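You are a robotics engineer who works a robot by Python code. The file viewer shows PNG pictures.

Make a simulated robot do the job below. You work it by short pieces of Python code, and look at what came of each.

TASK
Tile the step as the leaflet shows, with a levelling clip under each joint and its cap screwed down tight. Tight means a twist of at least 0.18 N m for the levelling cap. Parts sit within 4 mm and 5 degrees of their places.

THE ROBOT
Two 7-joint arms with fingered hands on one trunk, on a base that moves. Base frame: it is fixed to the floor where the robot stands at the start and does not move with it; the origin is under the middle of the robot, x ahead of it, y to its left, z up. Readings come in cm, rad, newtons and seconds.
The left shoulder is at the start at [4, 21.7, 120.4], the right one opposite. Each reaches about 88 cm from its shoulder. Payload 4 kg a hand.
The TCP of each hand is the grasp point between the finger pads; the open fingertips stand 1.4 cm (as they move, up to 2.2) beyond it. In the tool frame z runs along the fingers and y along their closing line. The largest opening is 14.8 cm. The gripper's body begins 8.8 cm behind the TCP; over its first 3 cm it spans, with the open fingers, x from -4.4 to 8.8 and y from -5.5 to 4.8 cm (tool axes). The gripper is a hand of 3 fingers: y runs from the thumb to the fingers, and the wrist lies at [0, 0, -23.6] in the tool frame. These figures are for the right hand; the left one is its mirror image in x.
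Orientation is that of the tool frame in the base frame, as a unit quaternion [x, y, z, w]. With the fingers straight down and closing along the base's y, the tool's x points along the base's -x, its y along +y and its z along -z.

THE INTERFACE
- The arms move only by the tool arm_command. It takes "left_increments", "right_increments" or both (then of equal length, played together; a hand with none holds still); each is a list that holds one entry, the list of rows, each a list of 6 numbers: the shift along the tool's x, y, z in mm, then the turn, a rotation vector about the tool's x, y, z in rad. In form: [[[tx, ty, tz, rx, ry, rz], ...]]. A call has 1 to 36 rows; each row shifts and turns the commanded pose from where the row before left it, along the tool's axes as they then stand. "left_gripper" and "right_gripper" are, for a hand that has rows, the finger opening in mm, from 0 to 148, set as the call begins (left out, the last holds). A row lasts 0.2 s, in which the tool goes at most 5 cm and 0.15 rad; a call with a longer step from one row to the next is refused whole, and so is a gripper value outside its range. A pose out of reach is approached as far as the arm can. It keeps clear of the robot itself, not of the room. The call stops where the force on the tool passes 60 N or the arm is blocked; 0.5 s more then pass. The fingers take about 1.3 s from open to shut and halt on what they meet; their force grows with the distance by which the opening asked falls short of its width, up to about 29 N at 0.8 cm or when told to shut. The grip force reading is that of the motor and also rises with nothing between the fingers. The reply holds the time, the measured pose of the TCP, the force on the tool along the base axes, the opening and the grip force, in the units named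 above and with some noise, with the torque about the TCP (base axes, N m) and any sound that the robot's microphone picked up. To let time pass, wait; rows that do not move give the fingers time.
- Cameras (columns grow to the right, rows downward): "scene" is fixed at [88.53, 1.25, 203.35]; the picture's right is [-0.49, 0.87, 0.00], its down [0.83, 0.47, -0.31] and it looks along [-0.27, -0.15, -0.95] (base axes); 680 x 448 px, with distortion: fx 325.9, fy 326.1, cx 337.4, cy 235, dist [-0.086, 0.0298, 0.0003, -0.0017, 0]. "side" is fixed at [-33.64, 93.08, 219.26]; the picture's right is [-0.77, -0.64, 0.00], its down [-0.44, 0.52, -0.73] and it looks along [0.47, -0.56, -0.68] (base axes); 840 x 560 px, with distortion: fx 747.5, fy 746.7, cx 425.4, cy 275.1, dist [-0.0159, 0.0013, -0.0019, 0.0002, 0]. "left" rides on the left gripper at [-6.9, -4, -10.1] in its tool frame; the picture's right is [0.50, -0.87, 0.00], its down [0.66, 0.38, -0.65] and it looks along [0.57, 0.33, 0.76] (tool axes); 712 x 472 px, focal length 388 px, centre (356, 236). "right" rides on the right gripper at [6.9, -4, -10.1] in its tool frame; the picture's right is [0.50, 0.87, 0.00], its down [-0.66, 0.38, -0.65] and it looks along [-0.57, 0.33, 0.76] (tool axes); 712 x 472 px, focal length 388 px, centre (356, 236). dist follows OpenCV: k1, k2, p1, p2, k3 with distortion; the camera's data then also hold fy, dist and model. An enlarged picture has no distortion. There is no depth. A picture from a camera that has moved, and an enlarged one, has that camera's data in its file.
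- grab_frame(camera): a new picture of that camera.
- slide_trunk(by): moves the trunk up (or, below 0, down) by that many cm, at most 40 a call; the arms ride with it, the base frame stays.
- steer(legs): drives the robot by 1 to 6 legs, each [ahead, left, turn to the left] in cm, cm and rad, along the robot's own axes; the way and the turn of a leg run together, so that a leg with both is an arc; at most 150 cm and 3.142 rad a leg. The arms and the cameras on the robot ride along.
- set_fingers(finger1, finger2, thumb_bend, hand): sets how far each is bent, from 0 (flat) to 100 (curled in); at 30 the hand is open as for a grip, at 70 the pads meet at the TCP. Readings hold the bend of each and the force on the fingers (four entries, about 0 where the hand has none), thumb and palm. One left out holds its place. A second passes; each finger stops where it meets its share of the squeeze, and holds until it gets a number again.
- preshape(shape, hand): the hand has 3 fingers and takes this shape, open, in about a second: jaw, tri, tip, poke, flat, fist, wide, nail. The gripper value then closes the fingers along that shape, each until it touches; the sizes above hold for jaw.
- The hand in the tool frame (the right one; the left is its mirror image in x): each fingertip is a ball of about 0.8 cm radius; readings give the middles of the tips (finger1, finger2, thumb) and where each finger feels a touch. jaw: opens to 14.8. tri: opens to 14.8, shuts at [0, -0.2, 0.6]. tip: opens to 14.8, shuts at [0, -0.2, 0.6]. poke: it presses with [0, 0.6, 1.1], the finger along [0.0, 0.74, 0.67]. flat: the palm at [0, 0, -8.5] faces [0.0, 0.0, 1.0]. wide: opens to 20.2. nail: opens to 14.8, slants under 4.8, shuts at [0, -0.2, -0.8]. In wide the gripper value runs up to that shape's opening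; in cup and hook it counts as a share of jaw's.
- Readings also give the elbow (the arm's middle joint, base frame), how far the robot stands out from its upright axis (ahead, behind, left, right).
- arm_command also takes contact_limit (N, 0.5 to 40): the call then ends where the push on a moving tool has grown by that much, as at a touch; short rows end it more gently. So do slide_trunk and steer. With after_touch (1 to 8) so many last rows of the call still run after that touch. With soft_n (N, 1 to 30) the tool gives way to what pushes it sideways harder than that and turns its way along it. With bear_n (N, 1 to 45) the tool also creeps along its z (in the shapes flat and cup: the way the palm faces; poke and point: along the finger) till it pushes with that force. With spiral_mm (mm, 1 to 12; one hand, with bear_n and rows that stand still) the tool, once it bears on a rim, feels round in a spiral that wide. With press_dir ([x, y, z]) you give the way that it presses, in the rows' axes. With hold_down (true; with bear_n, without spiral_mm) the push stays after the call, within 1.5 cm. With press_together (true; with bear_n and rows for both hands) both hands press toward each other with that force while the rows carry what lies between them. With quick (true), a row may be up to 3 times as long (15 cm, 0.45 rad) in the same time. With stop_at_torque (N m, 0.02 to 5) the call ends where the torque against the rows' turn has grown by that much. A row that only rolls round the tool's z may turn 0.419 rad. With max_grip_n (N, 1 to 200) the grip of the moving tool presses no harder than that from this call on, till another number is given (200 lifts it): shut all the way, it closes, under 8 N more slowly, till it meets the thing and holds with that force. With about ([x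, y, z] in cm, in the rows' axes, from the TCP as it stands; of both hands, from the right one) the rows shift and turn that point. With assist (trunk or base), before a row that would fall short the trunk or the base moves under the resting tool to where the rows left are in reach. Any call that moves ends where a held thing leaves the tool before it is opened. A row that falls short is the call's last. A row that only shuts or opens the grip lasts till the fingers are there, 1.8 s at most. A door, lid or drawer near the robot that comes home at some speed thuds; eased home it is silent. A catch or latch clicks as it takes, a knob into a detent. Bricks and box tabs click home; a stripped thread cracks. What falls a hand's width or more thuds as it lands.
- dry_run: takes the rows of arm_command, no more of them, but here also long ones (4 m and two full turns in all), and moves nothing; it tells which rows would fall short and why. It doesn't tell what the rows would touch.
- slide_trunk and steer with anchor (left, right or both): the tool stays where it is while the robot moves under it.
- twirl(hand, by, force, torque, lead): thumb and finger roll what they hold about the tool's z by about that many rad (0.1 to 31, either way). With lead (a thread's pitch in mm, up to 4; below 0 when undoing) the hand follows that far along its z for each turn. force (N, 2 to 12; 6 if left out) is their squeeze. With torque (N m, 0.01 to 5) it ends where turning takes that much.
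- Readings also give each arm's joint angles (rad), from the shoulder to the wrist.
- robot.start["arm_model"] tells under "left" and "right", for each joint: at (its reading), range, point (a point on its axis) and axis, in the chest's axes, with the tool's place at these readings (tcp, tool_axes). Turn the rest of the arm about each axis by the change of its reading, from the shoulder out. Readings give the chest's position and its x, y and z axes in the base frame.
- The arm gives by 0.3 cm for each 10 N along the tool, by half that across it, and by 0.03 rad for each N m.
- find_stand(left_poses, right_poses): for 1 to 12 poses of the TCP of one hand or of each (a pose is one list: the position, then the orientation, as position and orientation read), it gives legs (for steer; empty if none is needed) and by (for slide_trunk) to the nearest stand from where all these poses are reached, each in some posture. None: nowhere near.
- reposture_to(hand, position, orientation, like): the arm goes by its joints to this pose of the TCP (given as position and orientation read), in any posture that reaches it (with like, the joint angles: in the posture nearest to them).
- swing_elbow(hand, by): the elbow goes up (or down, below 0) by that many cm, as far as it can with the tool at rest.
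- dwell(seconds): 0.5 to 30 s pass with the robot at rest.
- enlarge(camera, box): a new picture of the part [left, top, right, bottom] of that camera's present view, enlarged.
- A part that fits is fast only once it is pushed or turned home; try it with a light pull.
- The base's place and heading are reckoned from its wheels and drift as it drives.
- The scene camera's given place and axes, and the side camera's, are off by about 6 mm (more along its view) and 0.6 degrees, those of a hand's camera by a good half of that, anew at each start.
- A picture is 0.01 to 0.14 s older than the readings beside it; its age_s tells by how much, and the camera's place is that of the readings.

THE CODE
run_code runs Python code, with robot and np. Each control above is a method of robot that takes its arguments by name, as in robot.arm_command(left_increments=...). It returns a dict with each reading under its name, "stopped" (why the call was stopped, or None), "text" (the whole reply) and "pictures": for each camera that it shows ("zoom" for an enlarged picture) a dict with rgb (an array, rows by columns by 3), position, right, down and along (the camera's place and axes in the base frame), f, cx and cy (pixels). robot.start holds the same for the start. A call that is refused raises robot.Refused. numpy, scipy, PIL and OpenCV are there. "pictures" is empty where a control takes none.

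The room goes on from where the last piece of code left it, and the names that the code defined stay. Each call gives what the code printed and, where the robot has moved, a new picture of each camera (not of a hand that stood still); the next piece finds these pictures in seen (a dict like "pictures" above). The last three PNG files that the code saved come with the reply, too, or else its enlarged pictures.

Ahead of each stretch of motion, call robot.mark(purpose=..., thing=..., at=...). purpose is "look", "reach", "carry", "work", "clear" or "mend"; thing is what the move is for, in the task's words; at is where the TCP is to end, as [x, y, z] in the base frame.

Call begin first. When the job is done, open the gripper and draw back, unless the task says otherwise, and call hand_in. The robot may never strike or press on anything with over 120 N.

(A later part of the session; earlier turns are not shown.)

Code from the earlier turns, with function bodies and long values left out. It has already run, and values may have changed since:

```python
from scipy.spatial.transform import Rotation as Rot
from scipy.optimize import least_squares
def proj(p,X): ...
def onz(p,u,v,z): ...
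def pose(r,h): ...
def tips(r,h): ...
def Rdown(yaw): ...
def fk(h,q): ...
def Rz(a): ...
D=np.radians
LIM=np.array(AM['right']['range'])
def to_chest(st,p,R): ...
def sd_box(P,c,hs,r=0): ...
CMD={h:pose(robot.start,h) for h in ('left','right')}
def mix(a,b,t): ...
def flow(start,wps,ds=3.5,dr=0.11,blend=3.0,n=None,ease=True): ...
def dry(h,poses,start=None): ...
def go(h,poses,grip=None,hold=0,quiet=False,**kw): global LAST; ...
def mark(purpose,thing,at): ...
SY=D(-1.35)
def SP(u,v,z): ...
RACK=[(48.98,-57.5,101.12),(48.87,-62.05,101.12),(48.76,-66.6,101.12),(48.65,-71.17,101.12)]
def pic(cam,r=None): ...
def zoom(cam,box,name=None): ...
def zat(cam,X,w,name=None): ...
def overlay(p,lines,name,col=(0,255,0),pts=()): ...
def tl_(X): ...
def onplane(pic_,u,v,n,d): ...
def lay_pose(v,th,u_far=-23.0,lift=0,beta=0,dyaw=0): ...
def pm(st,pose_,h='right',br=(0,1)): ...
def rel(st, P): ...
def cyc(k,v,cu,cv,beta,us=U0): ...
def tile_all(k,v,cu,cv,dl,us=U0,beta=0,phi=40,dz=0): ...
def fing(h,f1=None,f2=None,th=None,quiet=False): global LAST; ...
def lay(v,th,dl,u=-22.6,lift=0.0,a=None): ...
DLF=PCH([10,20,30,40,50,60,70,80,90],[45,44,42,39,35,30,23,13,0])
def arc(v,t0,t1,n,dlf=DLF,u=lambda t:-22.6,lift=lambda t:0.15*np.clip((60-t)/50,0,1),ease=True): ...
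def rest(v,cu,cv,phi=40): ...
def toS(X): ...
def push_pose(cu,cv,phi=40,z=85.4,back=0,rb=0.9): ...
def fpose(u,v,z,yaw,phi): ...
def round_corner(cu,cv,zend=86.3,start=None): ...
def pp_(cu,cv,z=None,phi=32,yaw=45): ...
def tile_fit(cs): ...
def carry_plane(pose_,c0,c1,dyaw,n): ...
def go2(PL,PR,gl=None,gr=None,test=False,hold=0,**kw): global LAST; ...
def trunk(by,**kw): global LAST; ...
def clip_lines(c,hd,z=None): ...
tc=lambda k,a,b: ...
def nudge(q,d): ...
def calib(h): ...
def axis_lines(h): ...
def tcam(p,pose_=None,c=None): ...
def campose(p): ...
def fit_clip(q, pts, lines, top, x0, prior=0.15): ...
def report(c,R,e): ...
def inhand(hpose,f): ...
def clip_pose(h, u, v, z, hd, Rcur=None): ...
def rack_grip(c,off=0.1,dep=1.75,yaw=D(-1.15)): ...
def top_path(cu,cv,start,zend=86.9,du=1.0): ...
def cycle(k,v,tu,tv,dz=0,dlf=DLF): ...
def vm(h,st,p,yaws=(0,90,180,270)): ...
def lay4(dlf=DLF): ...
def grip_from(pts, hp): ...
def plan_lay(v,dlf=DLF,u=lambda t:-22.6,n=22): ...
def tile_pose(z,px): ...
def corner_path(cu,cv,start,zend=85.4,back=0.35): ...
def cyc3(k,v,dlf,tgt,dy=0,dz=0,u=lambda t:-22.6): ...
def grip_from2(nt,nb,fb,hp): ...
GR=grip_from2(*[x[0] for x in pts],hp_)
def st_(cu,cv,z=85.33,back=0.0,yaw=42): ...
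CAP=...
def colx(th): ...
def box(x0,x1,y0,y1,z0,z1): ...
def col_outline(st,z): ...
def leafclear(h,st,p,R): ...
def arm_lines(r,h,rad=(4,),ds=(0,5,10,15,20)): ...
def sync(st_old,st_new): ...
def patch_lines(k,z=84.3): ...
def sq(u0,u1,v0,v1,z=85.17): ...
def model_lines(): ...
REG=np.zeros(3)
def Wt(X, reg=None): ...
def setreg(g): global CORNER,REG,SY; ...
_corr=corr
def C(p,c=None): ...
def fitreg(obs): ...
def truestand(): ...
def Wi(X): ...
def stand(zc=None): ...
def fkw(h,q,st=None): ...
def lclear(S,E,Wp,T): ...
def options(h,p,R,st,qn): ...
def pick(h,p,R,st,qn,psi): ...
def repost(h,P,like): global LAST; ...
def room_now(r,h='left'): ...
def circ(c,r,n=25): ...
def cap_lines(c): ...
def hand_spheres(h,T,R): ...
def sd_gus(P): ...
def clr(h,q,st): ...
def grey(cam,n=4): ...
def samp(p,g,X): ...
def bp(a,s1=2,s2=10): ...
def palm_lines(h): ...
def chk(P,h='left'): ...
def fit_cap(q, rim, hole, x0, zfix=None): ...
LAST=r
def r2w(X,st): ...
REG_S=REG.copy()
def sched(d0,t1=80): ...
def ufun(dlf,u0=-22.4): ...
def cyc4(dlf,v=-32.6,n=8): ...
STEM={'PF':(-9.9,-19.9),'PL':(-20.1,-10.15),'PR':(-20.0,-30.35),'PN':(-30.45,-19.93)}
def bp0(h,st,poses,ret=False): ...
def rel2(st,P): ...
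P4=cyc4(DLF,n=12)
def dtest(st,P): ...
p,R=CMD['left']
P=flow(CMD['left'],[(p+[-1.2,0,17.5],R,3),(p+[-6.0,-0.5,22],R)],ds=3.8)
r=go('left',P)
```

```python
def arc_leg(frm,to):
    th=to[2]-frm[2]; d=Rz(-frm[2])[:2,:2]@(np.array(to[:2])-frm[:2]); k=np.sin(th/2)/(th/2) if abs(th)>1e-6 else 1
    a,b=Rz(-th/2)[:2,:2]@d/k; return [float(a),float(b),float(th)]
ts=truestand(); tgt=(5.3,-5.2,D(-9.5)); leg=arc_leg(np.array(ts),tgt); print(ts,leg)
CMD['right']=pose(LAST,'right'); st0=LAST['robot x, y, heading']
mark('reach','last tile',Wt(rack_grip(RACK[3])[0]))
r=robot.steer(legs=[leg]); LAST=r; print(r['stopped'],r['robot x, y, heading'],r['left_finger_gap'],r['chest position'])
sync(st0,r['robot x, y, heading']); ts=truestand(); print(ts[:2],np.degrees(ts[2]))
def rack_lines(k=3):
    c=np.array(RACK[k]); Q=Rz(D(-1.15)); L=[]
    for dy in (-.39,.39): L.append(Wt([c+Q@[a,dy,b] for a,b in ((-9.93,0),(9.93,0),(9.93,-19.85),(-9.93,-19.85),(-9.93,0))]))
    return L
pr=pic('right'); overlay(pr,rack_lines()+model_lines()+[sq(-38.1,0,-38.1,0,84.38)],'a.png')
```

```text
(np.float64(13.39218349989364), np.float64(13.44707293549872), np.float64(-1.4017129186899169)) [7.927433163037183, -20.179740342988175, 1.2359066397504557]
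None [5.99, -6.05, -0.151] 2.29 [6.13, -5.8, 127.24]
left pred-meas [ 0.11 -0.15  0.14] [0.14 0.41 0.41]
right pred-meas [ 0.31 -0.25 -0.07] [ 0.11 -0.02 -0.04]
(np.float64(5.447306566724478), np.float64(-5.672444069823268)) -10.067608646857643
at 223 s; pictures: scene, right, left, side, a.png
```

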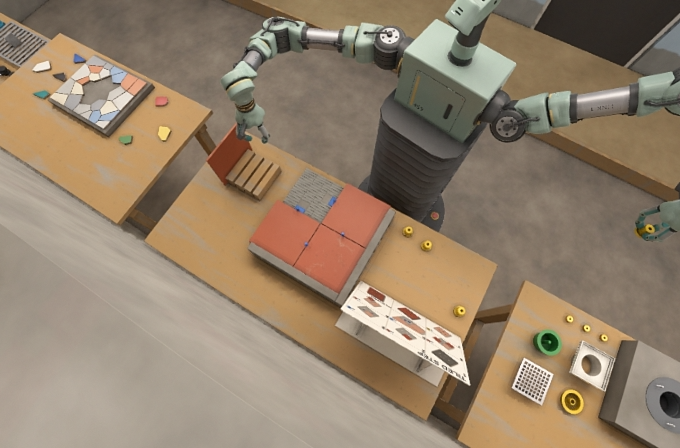

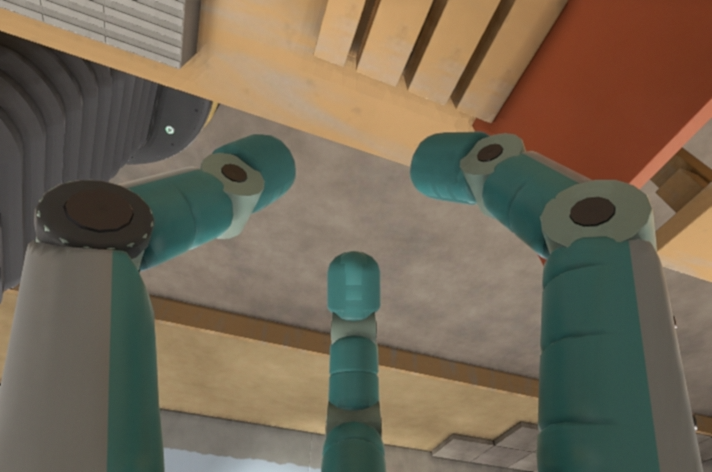

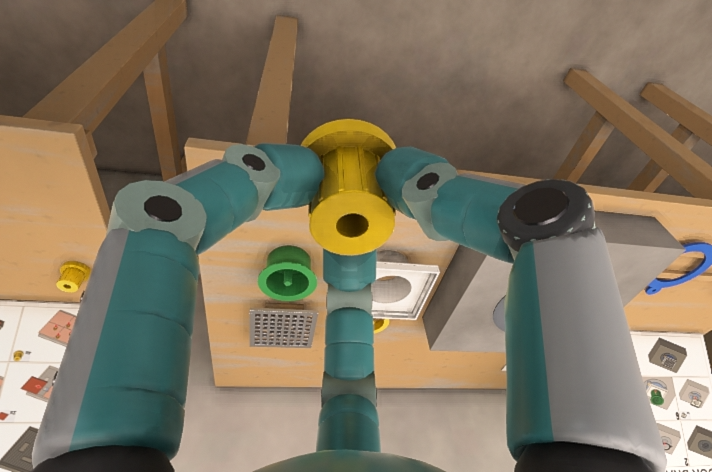

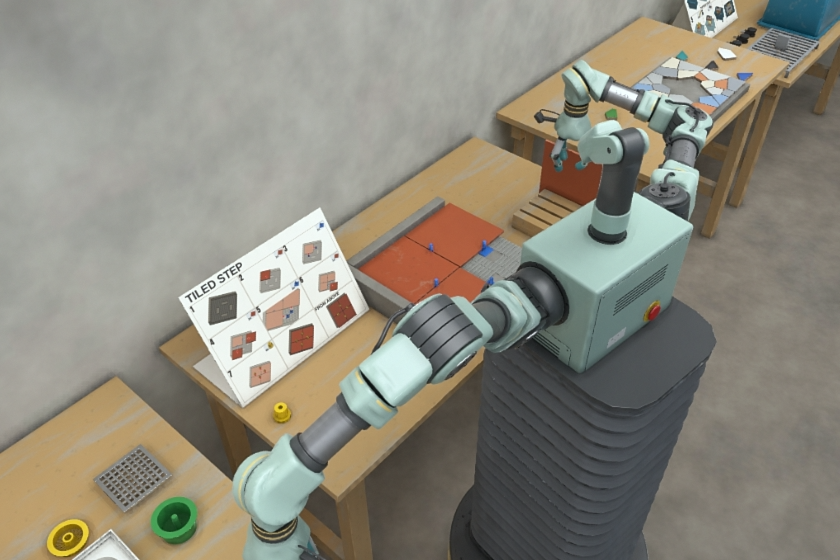

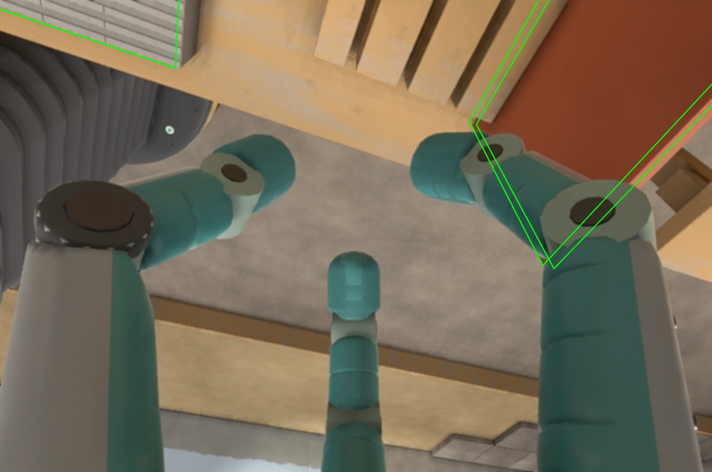

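```python
za=zoom('right',[500,30,712,171+20]); overlay(za,rack_lines(),'a.png')
zb=zoom('left',[20,230,150,316]); overlay(zb,cap_lines(Wt(CAP['C'])),'b.png')
zc=zat('scene',Wt([48,-68,97]),100); p,R=pose(LAST,'right'); overlay(zc,rack_lines(),'c.png',pts=list(tips(LAST,'right')))
```

```text
at 223 s; pictures: a.png, b.png, c.png
```

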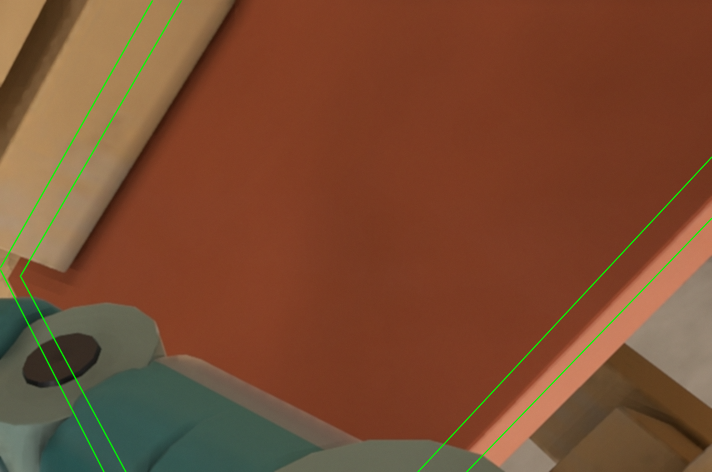

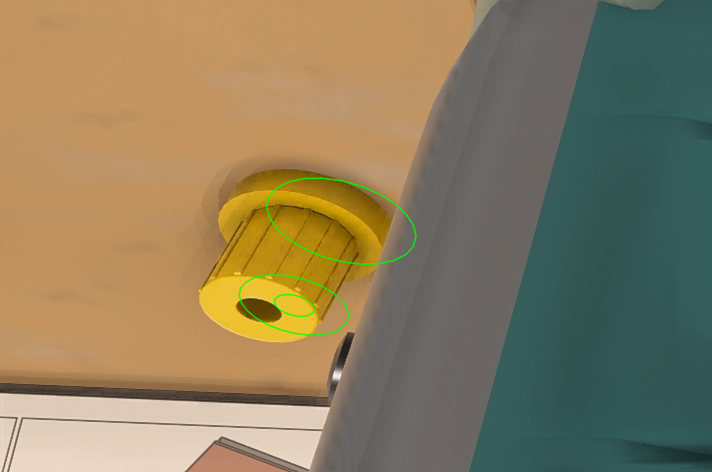

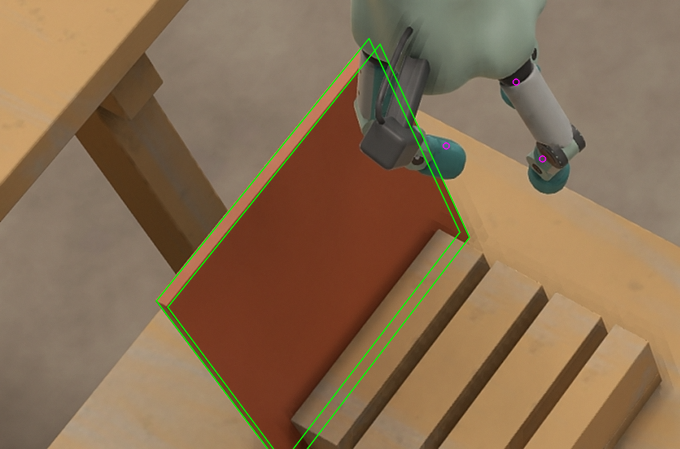

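```python
Tp=tips(LAST,'right'); qsc=_corr(zc)
Xe=[onz(C(za),u,v,101.12) for u,v in ((712,199),(467,448))]; Xc=onz(C(zb),259,310,83.2); Xb=onz(C(pr),181,68,84.2)
idx=[int(np.argmin([np.linalg.norm(proj(C(zc),t)-px) for t in Tp])) for px in ([446,146],[542,158])]
Xt=[onz(qsc,u,v,Tp[i][2]) for (u,v),i in zip(((446,160),(548,174)),idx)]
nrm=Rz(D(-1.15))@np.array([0,1.,0])
def f(g):
    r=[]
    for X in Xe: r.append((X-Wt(np.array(RACK[3])+0.39*nrm,g))@(Rz(g[2])@nrm))
    r+=list((Xc-Wt(CAP['C'],g))[:2]*0.5)
    for X,i in zip(Xt,idx): r+=list((Tp[i]-Wt(X,g))[:2]*0.7)
    return np.array(r)
s=least_squares(f,REG); print(REG,s.x,np.degrees(s.x[2]),s.fun.round(2)); setreg(s.x); print('bed corner',toS(Xb))
ts=truestand(); print(ts[:2],np.degrees(ts[2]))
eu=Rz(SY)@np.array([1.,0,0]); ev=Rz(SY)@np.array([0,1.,0])
def cyc4r(v=-32.6,n=12,dlf=DLF):
    g=rack_grip(Wt(RACK[3]),yaw=D(-1.15)+REG[2]); u=ufun(dlf)
    P=[(g[0]+[0,0,4.5],g[1]),g,(g[0]+[0,1.5,6],g[1])]
    a=lay(v,10,float(dlf(10)),u=u(10),lift=2.6); P+=[mix(P[-1],a,0.5),a,lay(v,10,float(dlf(10)),u=u(10))]+arc(v,10,90,n,dlf=dlf,ease=False,u=u)
    Q=corner_path(-32.5,v,P[-1]); return P+Q[3::2]+[Q[-1],st_(-30.1,-30)]
for v in (-32.6,-33.6): print(v,dry('right',cyc4r(v)))
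```

```text
[0.554 1.348 0.025] [0.502 0.425 0.012] 0.6962705753186343 [ 0.08  0.13 -0.01 -0.17 -0.01  0.02  0.01 -0.19]
bed corner [-37.506 -38.07   84.2  ]
(np.float64(5.499082258377342), np.float64(-5.627055092697639)) -9.347933281794065
-32.6 every row is in reach
-33.6 every row is in reach
at 223 s; pictures: scene, side
```

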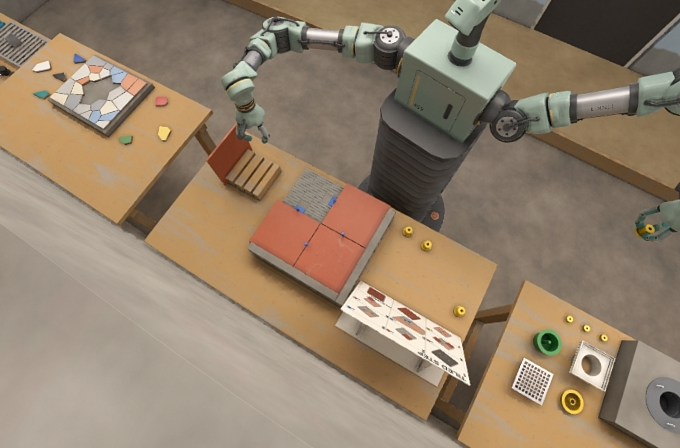

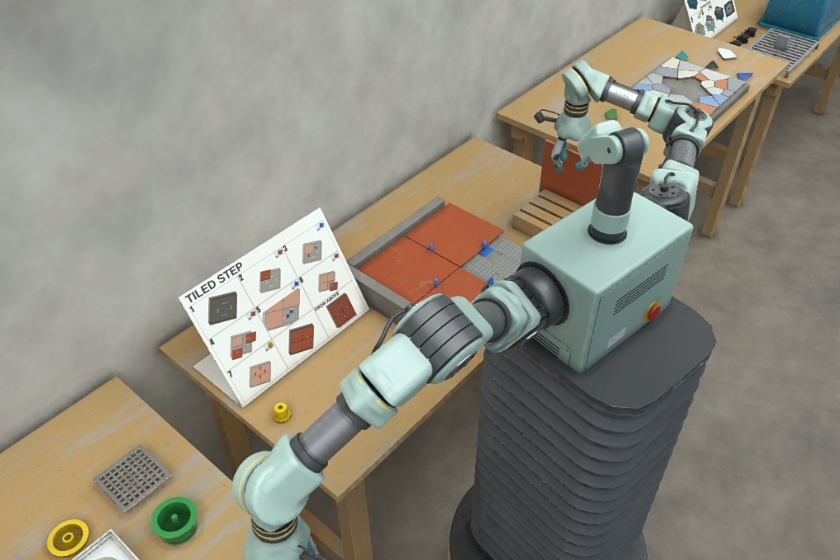

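```python
st=stand(); qa=np.array(LAST['left_joint angles'])
for k in ('PL','PN'):
    for yw in (240,255,270):
        o=pick('left',SP(*STEM[k],90.5),Rdown(D(yw)),st,np.array([1.3,.5,-1.6,1.2,-2.3,1.6,2.5]),90); print(k,yw,o[1].round(2),o[2].round(0),round(o[3],2))
ready=(np.array([47.,17.,102.]),Rdown(D(275)))
for psi in (95,105):
    qb=pick('left',*ready,st,np.array([1.4,.9,-1.6,1.9,-2.2,1.8,2.3]),psi)[1]; print(qa.round(2),qb.round(2))
    for t in np.linspace(0,1,9): print('  ',clr('left',qa+(qb-qa)*t,st))
```

```text
PL 240 [ 1.36  0.09 -1.69  1.33 -2.25  1.67  1.96] [ 49.  10. 119.] 0.49
PL 255 [ 1.36  0.09 -1.69  1.33 -2.25  1.67  2.22] [ 49.  10. 119.] 0.49
PL 270 [ 1.36  0.09 -1.69  1.33 -2.25  1.67  2.49] [ 49.  10. 119.] 0.49
PN 240 [ 1.36 -0.16 -1.74  1.37 -2.25  1.67  2.26] [ 46.   1. 119.] 0.24
PN 255 [ 1.36 -0.16 -1.74  1.37 -2.25  1.67  2.52] [ 46.   1. 119.] 0.24
PN 270 [ 1.36 -0.16 -1.74  1.37 -2.25  1.67  2.78] [ 46.   1. 119.] 0.22
[ 0.45  2.4  -1.66  1.43 -0.74  1.06  0.75] [ 1.65  1.09 -1.74  2.25 -2.15  1.78  2.42]
   {'T': [14.6, 69.3, 113.2], 'tilt': 5, 'leaf': 46.9, 'wall': 79.3, 'arm': [70.2, 79.1], 'E': [6.0, 43.0, 150.0]}
   {'T': [18.0, 61.5, 103.3], 'tilt': 11, 'leaf': 43.3, 'wall': 75.6, 'arm': [70.2, 70.3], 'E': [6.0, 47.0, 144.0]}
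   {'T': [22.2, 53.0, 96.9], 'tilt': 23, 'leaf': 38.9, 'wall': 70.9, 'arm': [70.2, 60.2], 'E': [8.0, 50.0, 138.0]}
   {'T': [26.4, 44.7, 93.5], 'tilt': 31, 'leaf': 32.2, 'wall': 64.2, 'arm': [70.2, 50.1], 'E': [11.0, 51.0, 133.0]}
   {'T': [30.6, 37.5, 92.4], 'tilt': 34, 'leaf': 25.5, 'wall': 57.3, 'arm': [68.7, 41.6], 'E': [15.0, 52.0, 129.0]}
   {'T': [34.6, 31.3, 92.9], 'tilt': 32, 'leaf': 20.0, 'wall': 51.7, 'arm': [63.3, 36.4], 'E': [21.0, 51.0, 126.0]}
   {'T': [38.8, 26.1, 94.7], 'tilt': 25, 'leaf': 16.5, 'wall': 47.9, 'arm': [57.6, 34.8], 'E': [27.0, 49.0, 125.0]}
   {'T': [42.9, 21.4, 97.8], 'tilt': 14, 'leaf': 15.2, 'wall': 46.6, 'arm': [52.9, 36.0], 'E': [32.0, 46.0, 126.0]}
   {'T': [46.8, 16.9, 102.1], 'tilt': 0, 'leaf': 15.0, 'wall': 46.0, 'arm': [49.6, 39.3], 'E': [37.0, 43.0, 128.0]}
[ 0.45  2.4  -1.66  1.43 -0.74  1.06  0.75] [ 1.92  1.05 -2.08  2.25 -2.02  1.55  2.51]
   {'T': [14.6, 69.3, 113.2], 'tilt': 5, 'leaf': 46.9, 'wall': 79.3, 'arm': [70.2, 79.1], 'E': [6.0, 43.0, 150.0]}
   {'T': [17.5, 61.5, 102.3], 'tilt': 11, 'leaf': 44.0, 'wall': 76.2, 'arm': [70.2, 70.6], 'E': [6.0, 47.0, 143.0]}
   {'T': [21.9, 52.5, 95.2], 'tilt': 24, 'leaf': 39.3, 'wall': 71.3, 'arm': [70.2, 60.2], 'E': [7.0, 50.0, 137.0]}
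   {'T': [26.7, 43.6, 91.6], 'tilt': 32, 'leaf': 33.0, 'wall': 65.1, 'arm': [70.2, 49.7], 'E': [11.0, 51.0, 131.0]}
   {'T': [31.3, 35.7, 90.7], 'tilt': 36, 'leaf': 25.9, 'wall': 57.7, 'arm': [68.0, 40.8], 'E': [16.0, 52.0, 127.0]}
   {'T': [35.6, 29.2, 91.7], 'tilt': 33, 'leaf': 20.1, 'wall': 51.7, 'arm': [62.3, 35.7], 'E': [22.0, 51.0, 126.0]}
   {'T': [39.5, 24.0, 94.1], 'tilt': 26, 'leaf': 16.4, 'wall': 47.8, 'arm': [57.0, 34.3], 'E': [28.0, 49.0, 126.0]}
   {'T': [43.3, 20.1, 97.5], 'tilt': 14, 'leaf': 15.2, 'wall': 46.5, 'arm': [53.2, 35.8], 'E': [33.0, 46.0, 128.0]}
   {'T': [46.8, 16.9, 102.1], 'tilt': 0, 'leaf': 15.0, 'wall': 46.0, 'arm': [51.7, 39.4], 'E': [37.0, 42.0, 133.0]}
at 223 s; pictures: none, as the robot has not moved
```

```python
PLr=flow(CMD['left'],[(np.array([36.,42,106]),Rdown(D(290)),12),ready],ds=4.6,dr=0.13); print(len(PLr),dry('left',PLr))
for k in('PL','PN'): print(k,dry('left',PLr+[(SP(*STEM[k],94),Rdown(D(260))),(SP(*STEM[k],88),Rdown(D(260)))]))
def jac(h,q):
    T,R,pts,ax=fk(h,q); return T,R,np.vstack([np.cross(ax,T-pts).T/40,ax.T])
def simik(h,q,poses,st):
    q=q.copy(); out=[]
    for P_ in poses:
        pc,Rc=to_chest(st,*P_[:2])
        for it in range(30):
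            T,R,J=jac(h,q); e=np.r_[(pc-T)/40,Rot.from_matrix(Rc@R.T).as_rotvec()]
            q=np.clip(q+0.5*J.T@np.linalg.solve(J@J.T+1e-3*np.eye(6),e),LIM[:,0],LIM[:,1])
        out.append((q.round(2),round(float(np.linalg.norm(e)),3)))
    return out
for o in simik('left',qa,PLr+flow(ready,[(SP(*STEM['PL'],92),Rdown(D(260)))]),st)[::3]: print(o)
```

```text
15 every row is in reach
PL every row is in reach
PN every row is in reach
(array([ 0.4 ,  2.43, -1.61,  1.55, -0.74,  0.99,  0.83]), 0.0)
(array([ 0.19,  2.49, -1.38,  1.94, -0.73,  0.71,  1.12]), 0.0)
(array([-0.1 ,  2.51, -1.03,  2.18, -0.7 ,  0.47,  1.4 ]), 0.0)
(array([-0.41,  2.57, -0.62,  2.31, -0.71,  0.28,  1.77]), 0.074)
(array([-0.61,  2.57, -0.05,  2.31, -1.39,  0.5 ,  2.6 ]), 0.043)
(array([-0.79,  2.57,  0.29,  2.24, -1.56,  0.72,  2.73]), 0.004)
(array([-1.13,  2.57,  0.76,  2.09, -1.77,  1.07,  2.79]), 0.03)
(array([-1.15,  2.57,  0.92,  1.91, -1.78,  1.12,  2.78]), 0.38)
(array([-1.15,  2.57,  0.97,  1.75, -1.76,  1.1 ,  2.76]), 0.724)
at 223 s; pictures: scene, side
```

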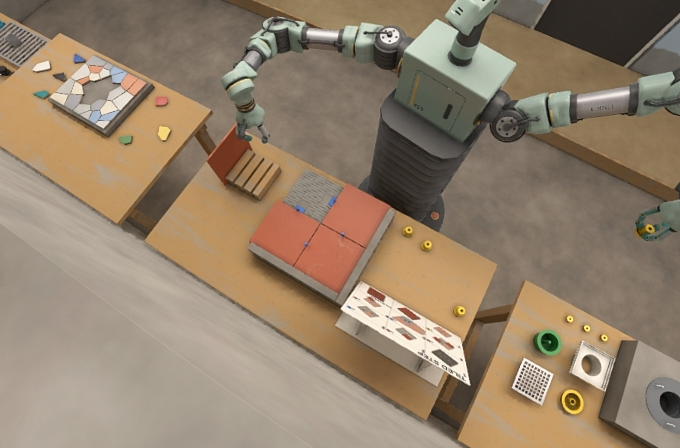

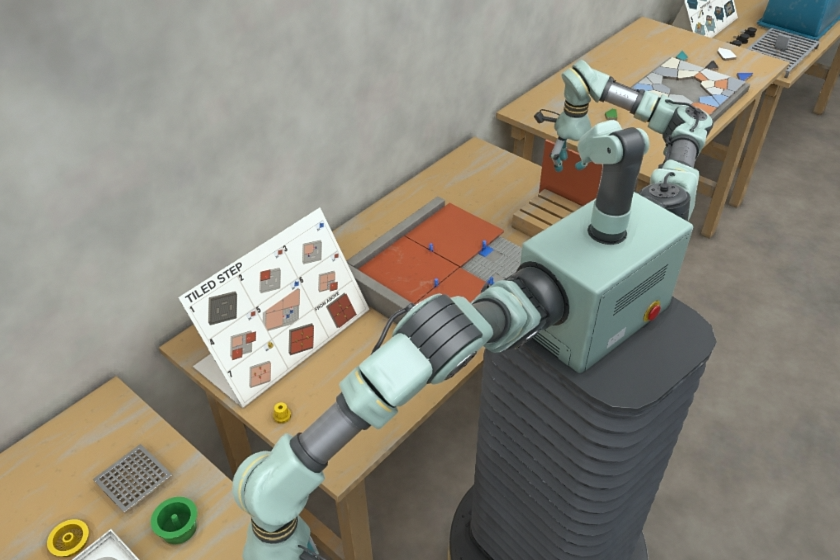

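```python
g=rack_grip(Wt(RACK[3]),yaw=D(-1.15)+REG[2]); hov=(g[0]+[0,0,4.6],g[1])
PRr=flow(CMD['right'],[(hov[0]+[0,3,1.5],hov[1],3),hov],n=len(PLr)-3)
print(go2(PLr,PRr,test=True))
mark('reach','last tile',g[0]); r=go2(PLr,PRr)
pr=pic('right'); overlay(pr,rack_lines(),'a.png')
```

```text
['every row is in reach', 'left fingertips at the last pose, as now bent (base frame): [[45.0, 15.9, 101.5], [48.2, 16.2, 101.5], [46.4, 18.8, 101.6]]']
left t 227.6 stop: None 
 pos [ 46.57  16.91 102.05] err [-0.43 -0.09  0.05] rot err deg [ 0.134 -0.453 -0.3  ] 
 F [0.2, -0.3, -0.6] M [-0.02, 0.0, 0.02] gap 2.28 grip 10.3 ff [8.3, 8.0, 0.1, 0.0, 9.2, 0.0] 
 tips [[-1.58, 0.9, 0.54], [1.66, 0.93, 0.61], [0.08, -1.86, 0.52]] q [-0.712, 2.562, 0.192, 2.286, -1.555, 0.663, 2.73] elbow [38.28, 30.81, 148.9] chest [6.2, -6.02, 127.25]
  left_touch : [[-1.14, 0.63, 0.63], [1.22, 0.65, 0.56], [-0.05, -1.48, 0.5]]
  left joints allow a turn about the tool's z of : [5.585, -0.175]
  right joints allow a turn about the tool's z of : [5.585, -0.524]
right t 227.6 stop: None 
 pos [ 49.77 -70.91 103.83] err [-0.165  0.054 -0.14 ] rot err deg [ 0.114 -0.115 -0.005] 
 F [0.1, -0.3, 0.8] M [-0.02, 0.01, -0.01] gap 4.39 grip 0.0 ff [0.1, 0.0, 0.0, 0.1, 0.0, 0.0] 
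 tips [[2.68, 1.51, 0.62], [-2.59, 1.56, 0.66], [-0.04, -3.02, 0.55]] q [1.466, 1.016, -1.328, 0.904, -2.386, 2.03, -2.519] elbow [23.54, -60.63, 125.78] chest [6.2, -6.02, 127.25]
  left_touch : [[-1.14, 0.63, 0.63], [1.22, 0.65, 0.56], [-0.05, -1.48, 0.5]]
  left joints allow a turn about the tool's z of : [5.585, -0.175]
  right joints allow a turn about the tool's z of : [5.585, -0.524]
at 228 s; pictures: scene, right, left, side, a.png
```

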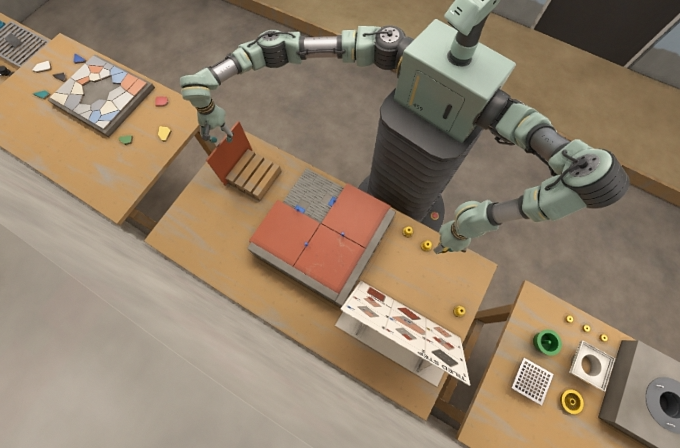

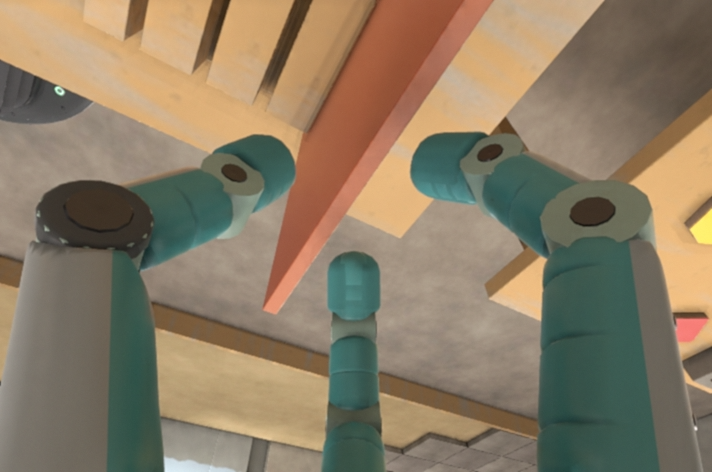

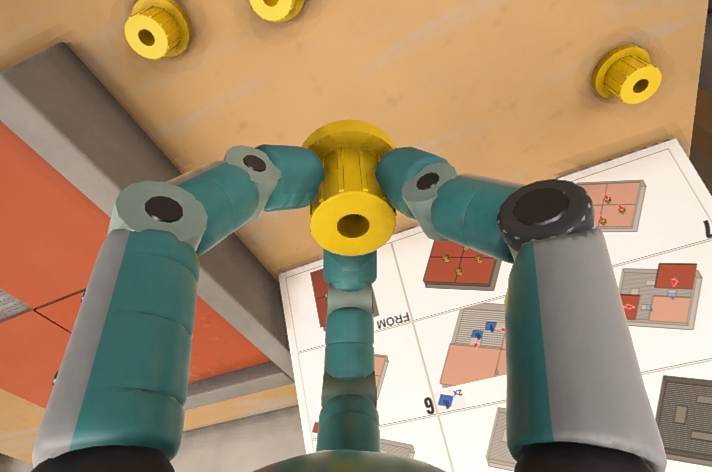

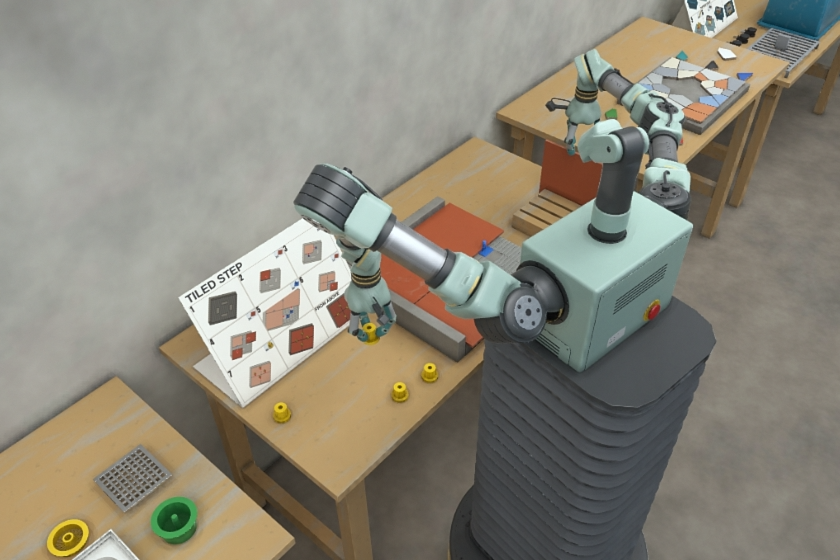

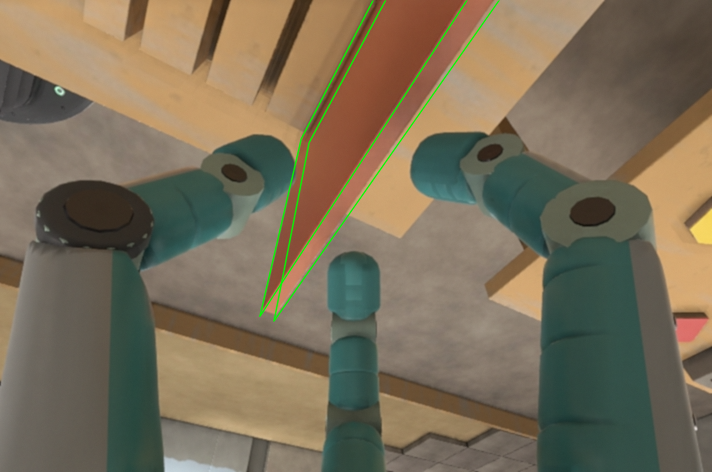

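```python
hp=CMD['right']; za=zoom('right',[380,0,560,119],'a.png'); zb=zoom('right',[220,230,400,349],'b.png')
q=tcam(pr,hp)
for u,v in ((464,0),(493,0),(263,309),(276,315)):
    X=onz(q,u,v,101.12); print((hp[1].T@(X-hp[0])).round(2))
```

```text
[ 6.54 -0.19  2.85]
[6.94 0.52 2.85]
[-9.3  -0.17  2.85]
[-9.43  0.6   2.85]
at 228 s; pictures: a.png, b.png
```

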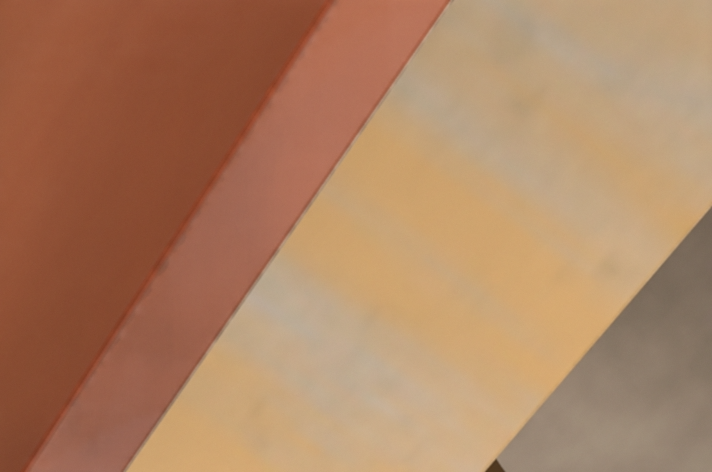

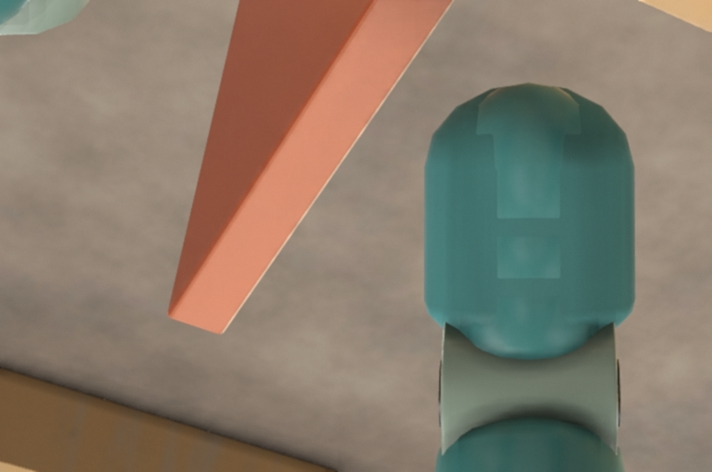

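```python
p,R=CMD['right']; c=p+R@np.array([0.5,0.09,0]); zf=101.12-1.72
G=np.r_[c[:2],zf]+R@np.array([0,-0.6,0])
P=[(np.r_[(p+(c-p)*.7)[:2],p[2]-0.9],R),(np.r_[c[:2],zf+2.2],R),(np.r_[c[:2],zf+0.9]+R@[0,-0.1,0],R),(np.r_[c[:2],zf+0.15]+R@[0,-0.35,0],R),(G,R)]
mark('reach','last tile',G); r=go('right',P,max_grip_n=200)
if not r['stopped']: r=fing('right',58,58,93)
print(r['left_finger_gap'],r['left_finger forces'])
```

```text
right t 228.9 stop: None 
 pos [ 50.28 -70.29  99.38] err [-0.159  0.168 -0.02 ] rot err deg [ 0.114 -0.115 -0.005] 
 F [0.0, -1.2, -0.3] M [-0.04, 0.0, 0.02] gap 4.37 grip 0.0 ff [0.4, 0.5, 0.0, 0.0, 0.0, 0.0] 
 tips [[2.68, 1.51, 0.62], [-2.59, 1.56, 0.66], [-0.04, -3.02, 0.55]] q [1.358, 0.995, -1.29, 0.895, -2.342, 1.916, -2.45] elbow [23.88, -59.89, 123.45] chest [6.2, -6.02, 127.25]
  left_touch : [[-1.1, 0.58, 0.58], [1.25, 0.62, 0.57], [-0.12, -1.43, 0.49]]
  right_touch : [[2.59, 0.72, 0.6], [-2.58, 0.84, 0.57], None]
  right joints allow a turn about the tool's z of : [5.585, -0.524]
right t 230.4 stop: None 
 pos [ 50.26 -70.33  99.38] err [-0.179  0.128 -0.02 ] rot err deg [-0.459 -0.113 -0.005] 
 F [-1.2, -1.3, -0.3] M [-0.28, 0.06, 0.01] gap 2.0 grip 27.3 ff [14.1, 14.1, 0.0, 0.0, 26.7, 0.0] 
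 tips [[2.87, 2.17, 0.72], [-2.95, 2.2, 0.69], [0.0, 0.35, -0.3]] q [1.358, 0.997, -1.29, 0.904, -2.349, 1.915, -2.443] elbow [24.09, -60.1, 123.17] chest [6.19, -6.02, 127.25]
  left_mean force : [0.2, -0.13, -0.14]
  left_touch : [[-1.29, 0.56, 0.66], [1.22, 0.56, 0.61], [-0.03, -1.34, 0.52]]
  right_mean force : [0.0, -0.7, 0.24]
  right_touch : [[2.88, 1.68, 0.72], [-2.94, 1.77, 0.69], [0.01, 0.96, -0.23]]
 bend [55.0, 55.0, 80.0]
2.33 [8.7, 8.5, 0.0, 0.0, 10.6, 0.1]
at 230 s; pictures: scene, right, side
```

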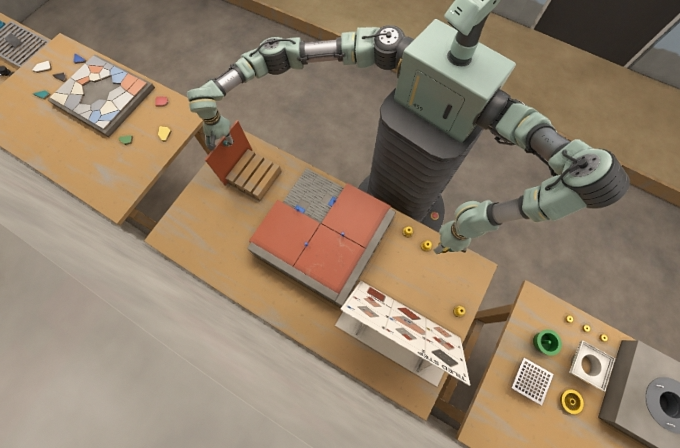

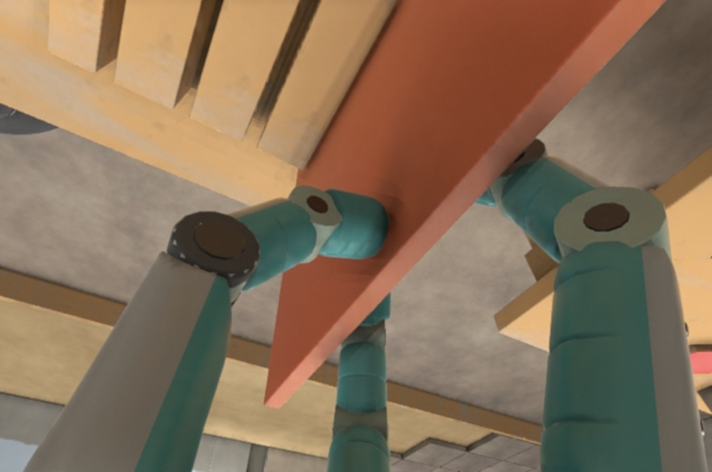

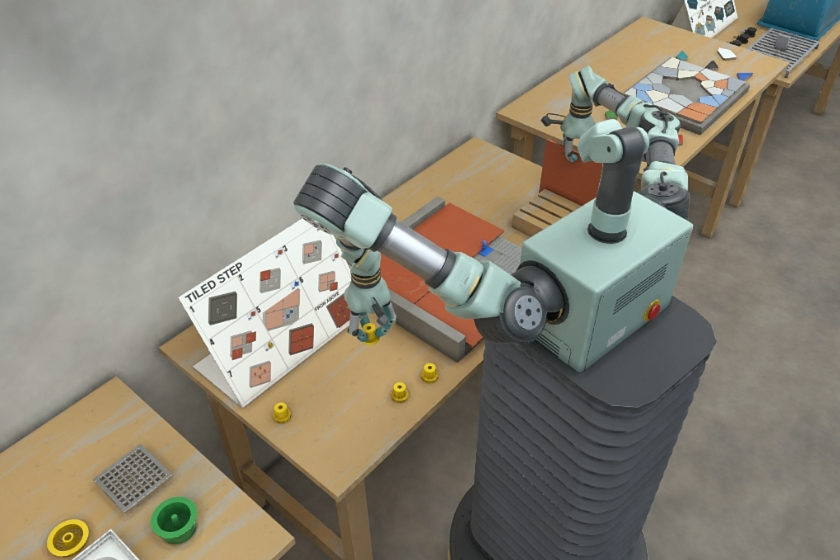

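```python
V4=-32.6; u4=ufun(DLF)
def tile_pts(P,n=9):
    p,R=P; a=D(GR['a']); d=np.array([0,-np.sin(a),np.cos(a)]); nn=np.array([0,d[2],-d[1]])
    return np.array([p+R@(GR['piv']+np.array([x,0,0])-d*l-nn*t) for x in np.linspace(-9.93,9.93,n) for l in np.linspace(0,19.85,n) for t in (0,0.78)])
def tile_clear(P):
    X=np.array([toS(x) for x in tile_pts(P,21)])
    t3=sd_box(X,[-9.9,-30.1,84.78],[9.95,9.95,.39]).min(); t2=sd_box(X,[-30.15,-9.85,84.78],[9.95,9.9,.39]).min()
    s=min(sd_box(X,[*STEM['PR'],85.8],[.5,.9,1.5]).min(),sd_box(X,[*STEM['PN'],85.8],[.9,.5,1.5]).min())
    return round(t3,1),round(t2,1),round(s,1),round(X[:,2].min(),1)
p,R=CMD['right']
PLift=[(p+[0,0.3,0.7],R),(p+[0,0.8,2.2],R),(p+[0,1.0,4.2],R),(p+[0,1.0,6.2],R)]
hv=lay(V4,9,45,u=u4(9),lift=1.2); hv2=lay(V4,9,45,u=u4(9),lift=3.0)
PC=flow(PLift[-1],[(hv2[0],hv2[1],1.5),hv],ds=3.2,dr=0.1)
print([tuple(float(x) for x in tile_clear(x)) for x in PC]); print(dry('right',PLift+PC))
print([tuple(float(x) for x in tile_clear(x)) for x in arc(V4,9,90,23,u=u4)])
mark('carry','last tile',hv[0]); r=go('right',PLift)
```

```text
[(20.4, 40.1, 29.0, 87.6), (17.8, 36.4, 26.3, 87.5), (15.3, 32.7, 23.6, 87.5), (12.8, 29.0, 20.8, 87.5), (10.4, 25.4, 18.2, 87.5), (8.2, 21.8, 15.6, 87.5), (6.3, 18.3, 13.2, 87.4), (4.6, 14.8, 11.0, 87.4), (3.4, 11.3, 9.0, 87.4), (2.6, 8.0, 7.3, 87.4), (2.4, 5.6, 6.3, 86.8), (1.8, 5.3, 6.2, 85.6)]
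every row is in reach
[(1.7, 5.3, 6.2, 84.5), (1.7, 5.3, 6.2, 84.5), (1.7, 5.2, 6.1, 84.5), (1.7, 5.2, 5.9, 84.5), (1.7, 5.1, 5.8, 84.5), (1.7, 5.0, 5.6, 84.5), (1.7, 4.9, 5.4, 84.5), (1.8, 4.8, 5.1, 84.4), (1.8, 4.7, 4.9, 84.4), (1.8, 4.6, 4.6, 84.4), (1.9, 4.5, 4.3, 84.4), (2.0, 4.3, 4.0, 84.4), (2.1, 4.2, 3.7, 84.4), (2.2, 4.1, 3.4, 84.4), (2.3, 3.9, 3.2, 84.4), (2.5, 3.7, 3.1, 84.4), (2.6, 3.6, 2.9, 84.4), (2.7, 3.4, 2.9, 84.4), (2.8, 3.2, 3.1, 84.4), (2.7, 3.1, 3.0, 84.4), (2.7, 3.0, 2.8, 84.4), (2.6, 2.9, 2.3, 84.4), (2.5, 2.9, 1.9, 84.4)]
right t 231.7 stop: None 
 pos [ 50.27 -69.38 105.55] err [-0.169  0.078 -0.05 ] rot err deg [ 0.229 -0.115  0.11 ] 
 F [0.3, 0.4, -5.9] M [0.09, -0.03, 0.04] gap 2.05 grip 20.1 ff [10.4, 10.3, 0.0, 0.1, 19.9, 0.0] 
 tips [[2.86, 2.4, 0.67], [-2.93, 2.32, 0.68], [0.08, 0.67, -0.41]] q [1.508, 1.021, -1.36, 0.969, -2.384, 2.068, -2.477] elbow [23.77, -60.03, 126.51] chest [6.3, -6.21, 127.25]
  left_touch : [[-1.24, 0.59, 0.63], [1.09, 0.66, 0.52], [-0.13, -1.36, 0.53]]
  right_touch : [[2.93, 1.9, 0.66], [-2.92, 1.9, 0.54], [0.03, 1.3, 0.12]]
  right joints allow a turn about the tool's z of : [5.585, -0.524]
at 232 s; pictures: scene, right, side
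```

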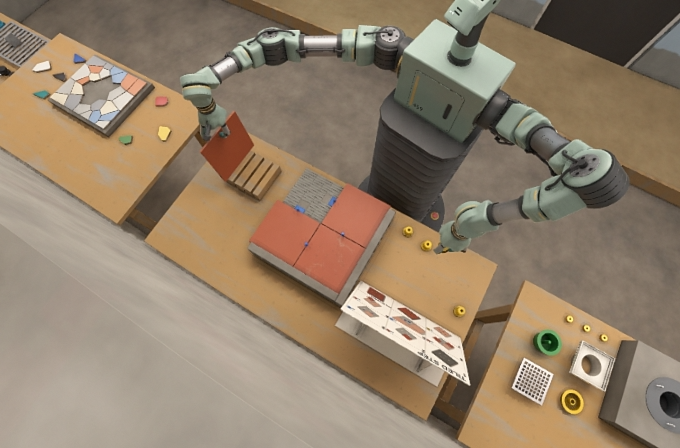

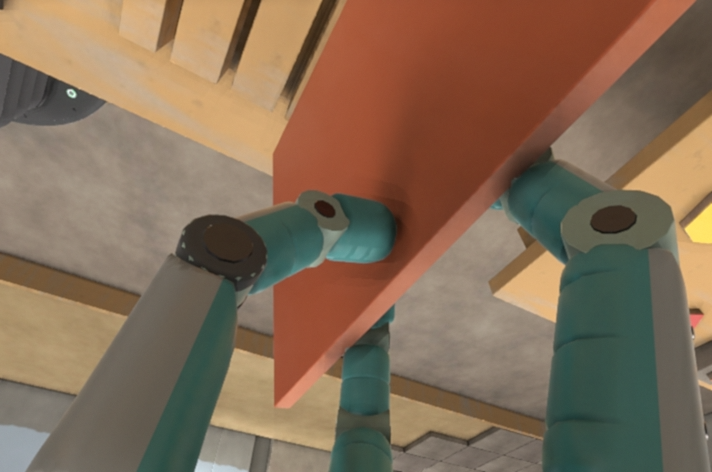

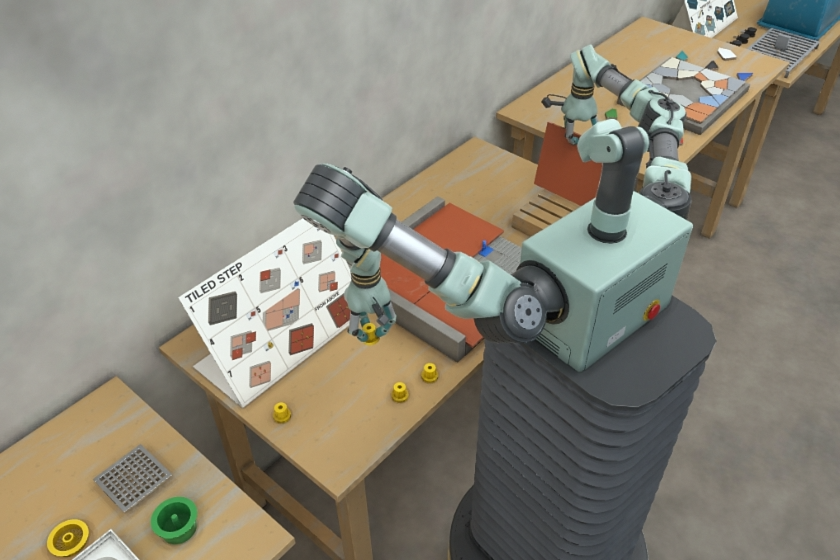

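```python
hp=CMD['right']; zs=zat('scene',hp[0]+[0,1,-8],120,'a.png'); zd=zat('side',hp[0]+[0,1,-8],160,'b.png'); pr=pic('right')
def tile_outline(P):
    p,R=P; a=D(GR['a']); d=np.array([0,-np.sin(a),np.cos(a)]); nn=np.array([0,d[2],-d[1]])
    return [[p+R@(GR['piv']+np.array([x,0,0])-d*l-nn*0.78) for x,l in ((-9.93,0),(9.93,0),(9.93,19.85),(-9.93,19.85),(-9.93,0))]]
overlay(zs,tile_outline(pose(LAST,'right')),'a.png'); overlay(zd,tile_outline(pose(LAST,'right')),'b.png'); overlay(pr,tile_outline(pose(LAST,'right')),'c.png')
```

```text
at 232 s; pictures: a.png, b.png, c.png
```

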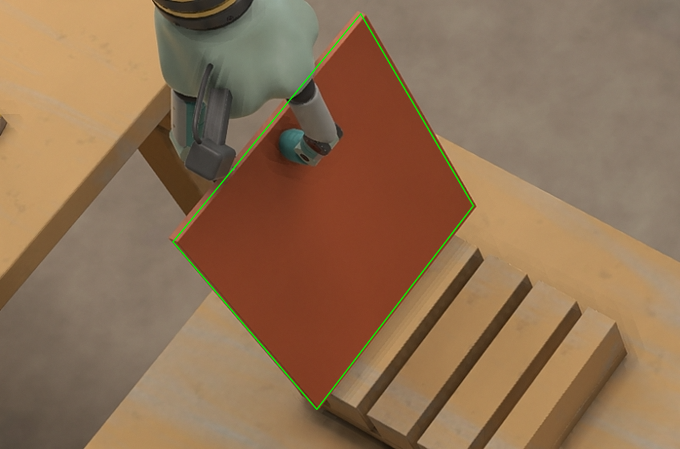

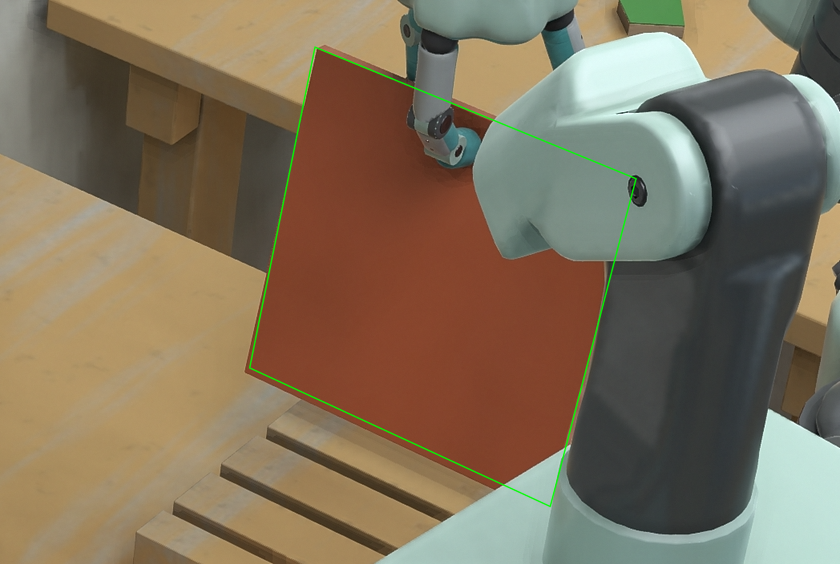

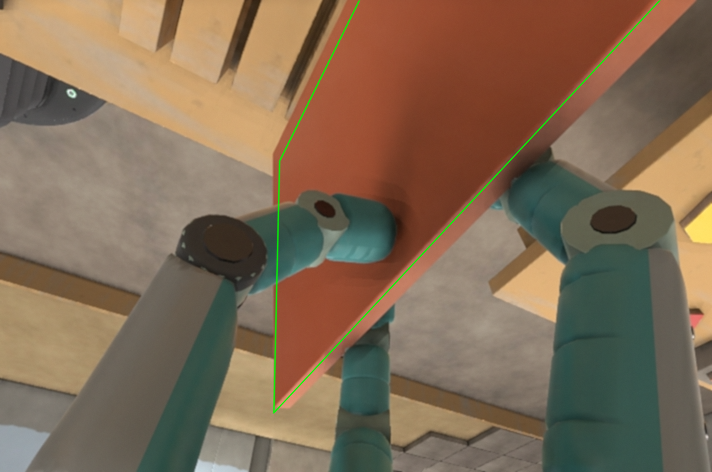

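```python
hm=pose(LAST,'right'); qh=tcam(pr,hm); qs=C(zs); qd=C(zd)
def tcorners(x):
    Q=Rot.from_rotvec(x[3:]).as_matrix(); c=x[:3]     # glaze face, c = middle of its bottom edge (tool frame)
    return {k:hm[0]+hm[1]@(c+Q@np.array([sx*9.93,0,-l])) for k,(sx,l) in dict(nb=(-1,0),fb=(1,0),ft=(1,19.85),nt=(-1,19.85)).items()}
def f(x):
    K=tcorners(x); r=list(proj(qh,K['nt'])-(275,405))+list(proj(qh,K['nb'])-(274,152))
    for a,b,uv in (('nb','fb',(348,0)),('nt','ft',(657,0))):
        A=proj(qh,K[a]); B=proj(qh,K[a]+(K[b]-K[a])*.7); d=(B-A)/np.linalg.norm(B-A); r.append(d[0]*(uv[1]-A[1])-d[1]*(uv[0]-A[0]))
    for k,uv in dict(nt=(365,14),nb=(476,207),fb=(318,409),ft=(175,242)).items(): r+=list((proj(qs,K[k])-uv)/2.5)
    for k,uv in dict(ft=(317,49),fb=(245,373)).items(): r+=list((proj(qd,K[k])-uv)/2.5)
    return np.array(r)
s=least_squares(f,np.array([0,-1.5,18,D(9),0,0])); print(s.x[:3],np.degrees(s.x[3:]),np.abs(s.fun).max())
a=s.x[3]; GR=dict(piv=s.x[:3]+0.78*np.array([0,np.cos(a),np.sin(a)]),a=float(np.degrees(a))); print(GR)
```

```text
[ 0.016 -1.96  18.04 ] [10.172  0.91  -0.094] 2.5988928940032565
{'piv': array([ 0.016, -1.193, 18.178]), 'a': 10.17207246675984}
at 232 s; pictures: none, as the robot has not moved
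```

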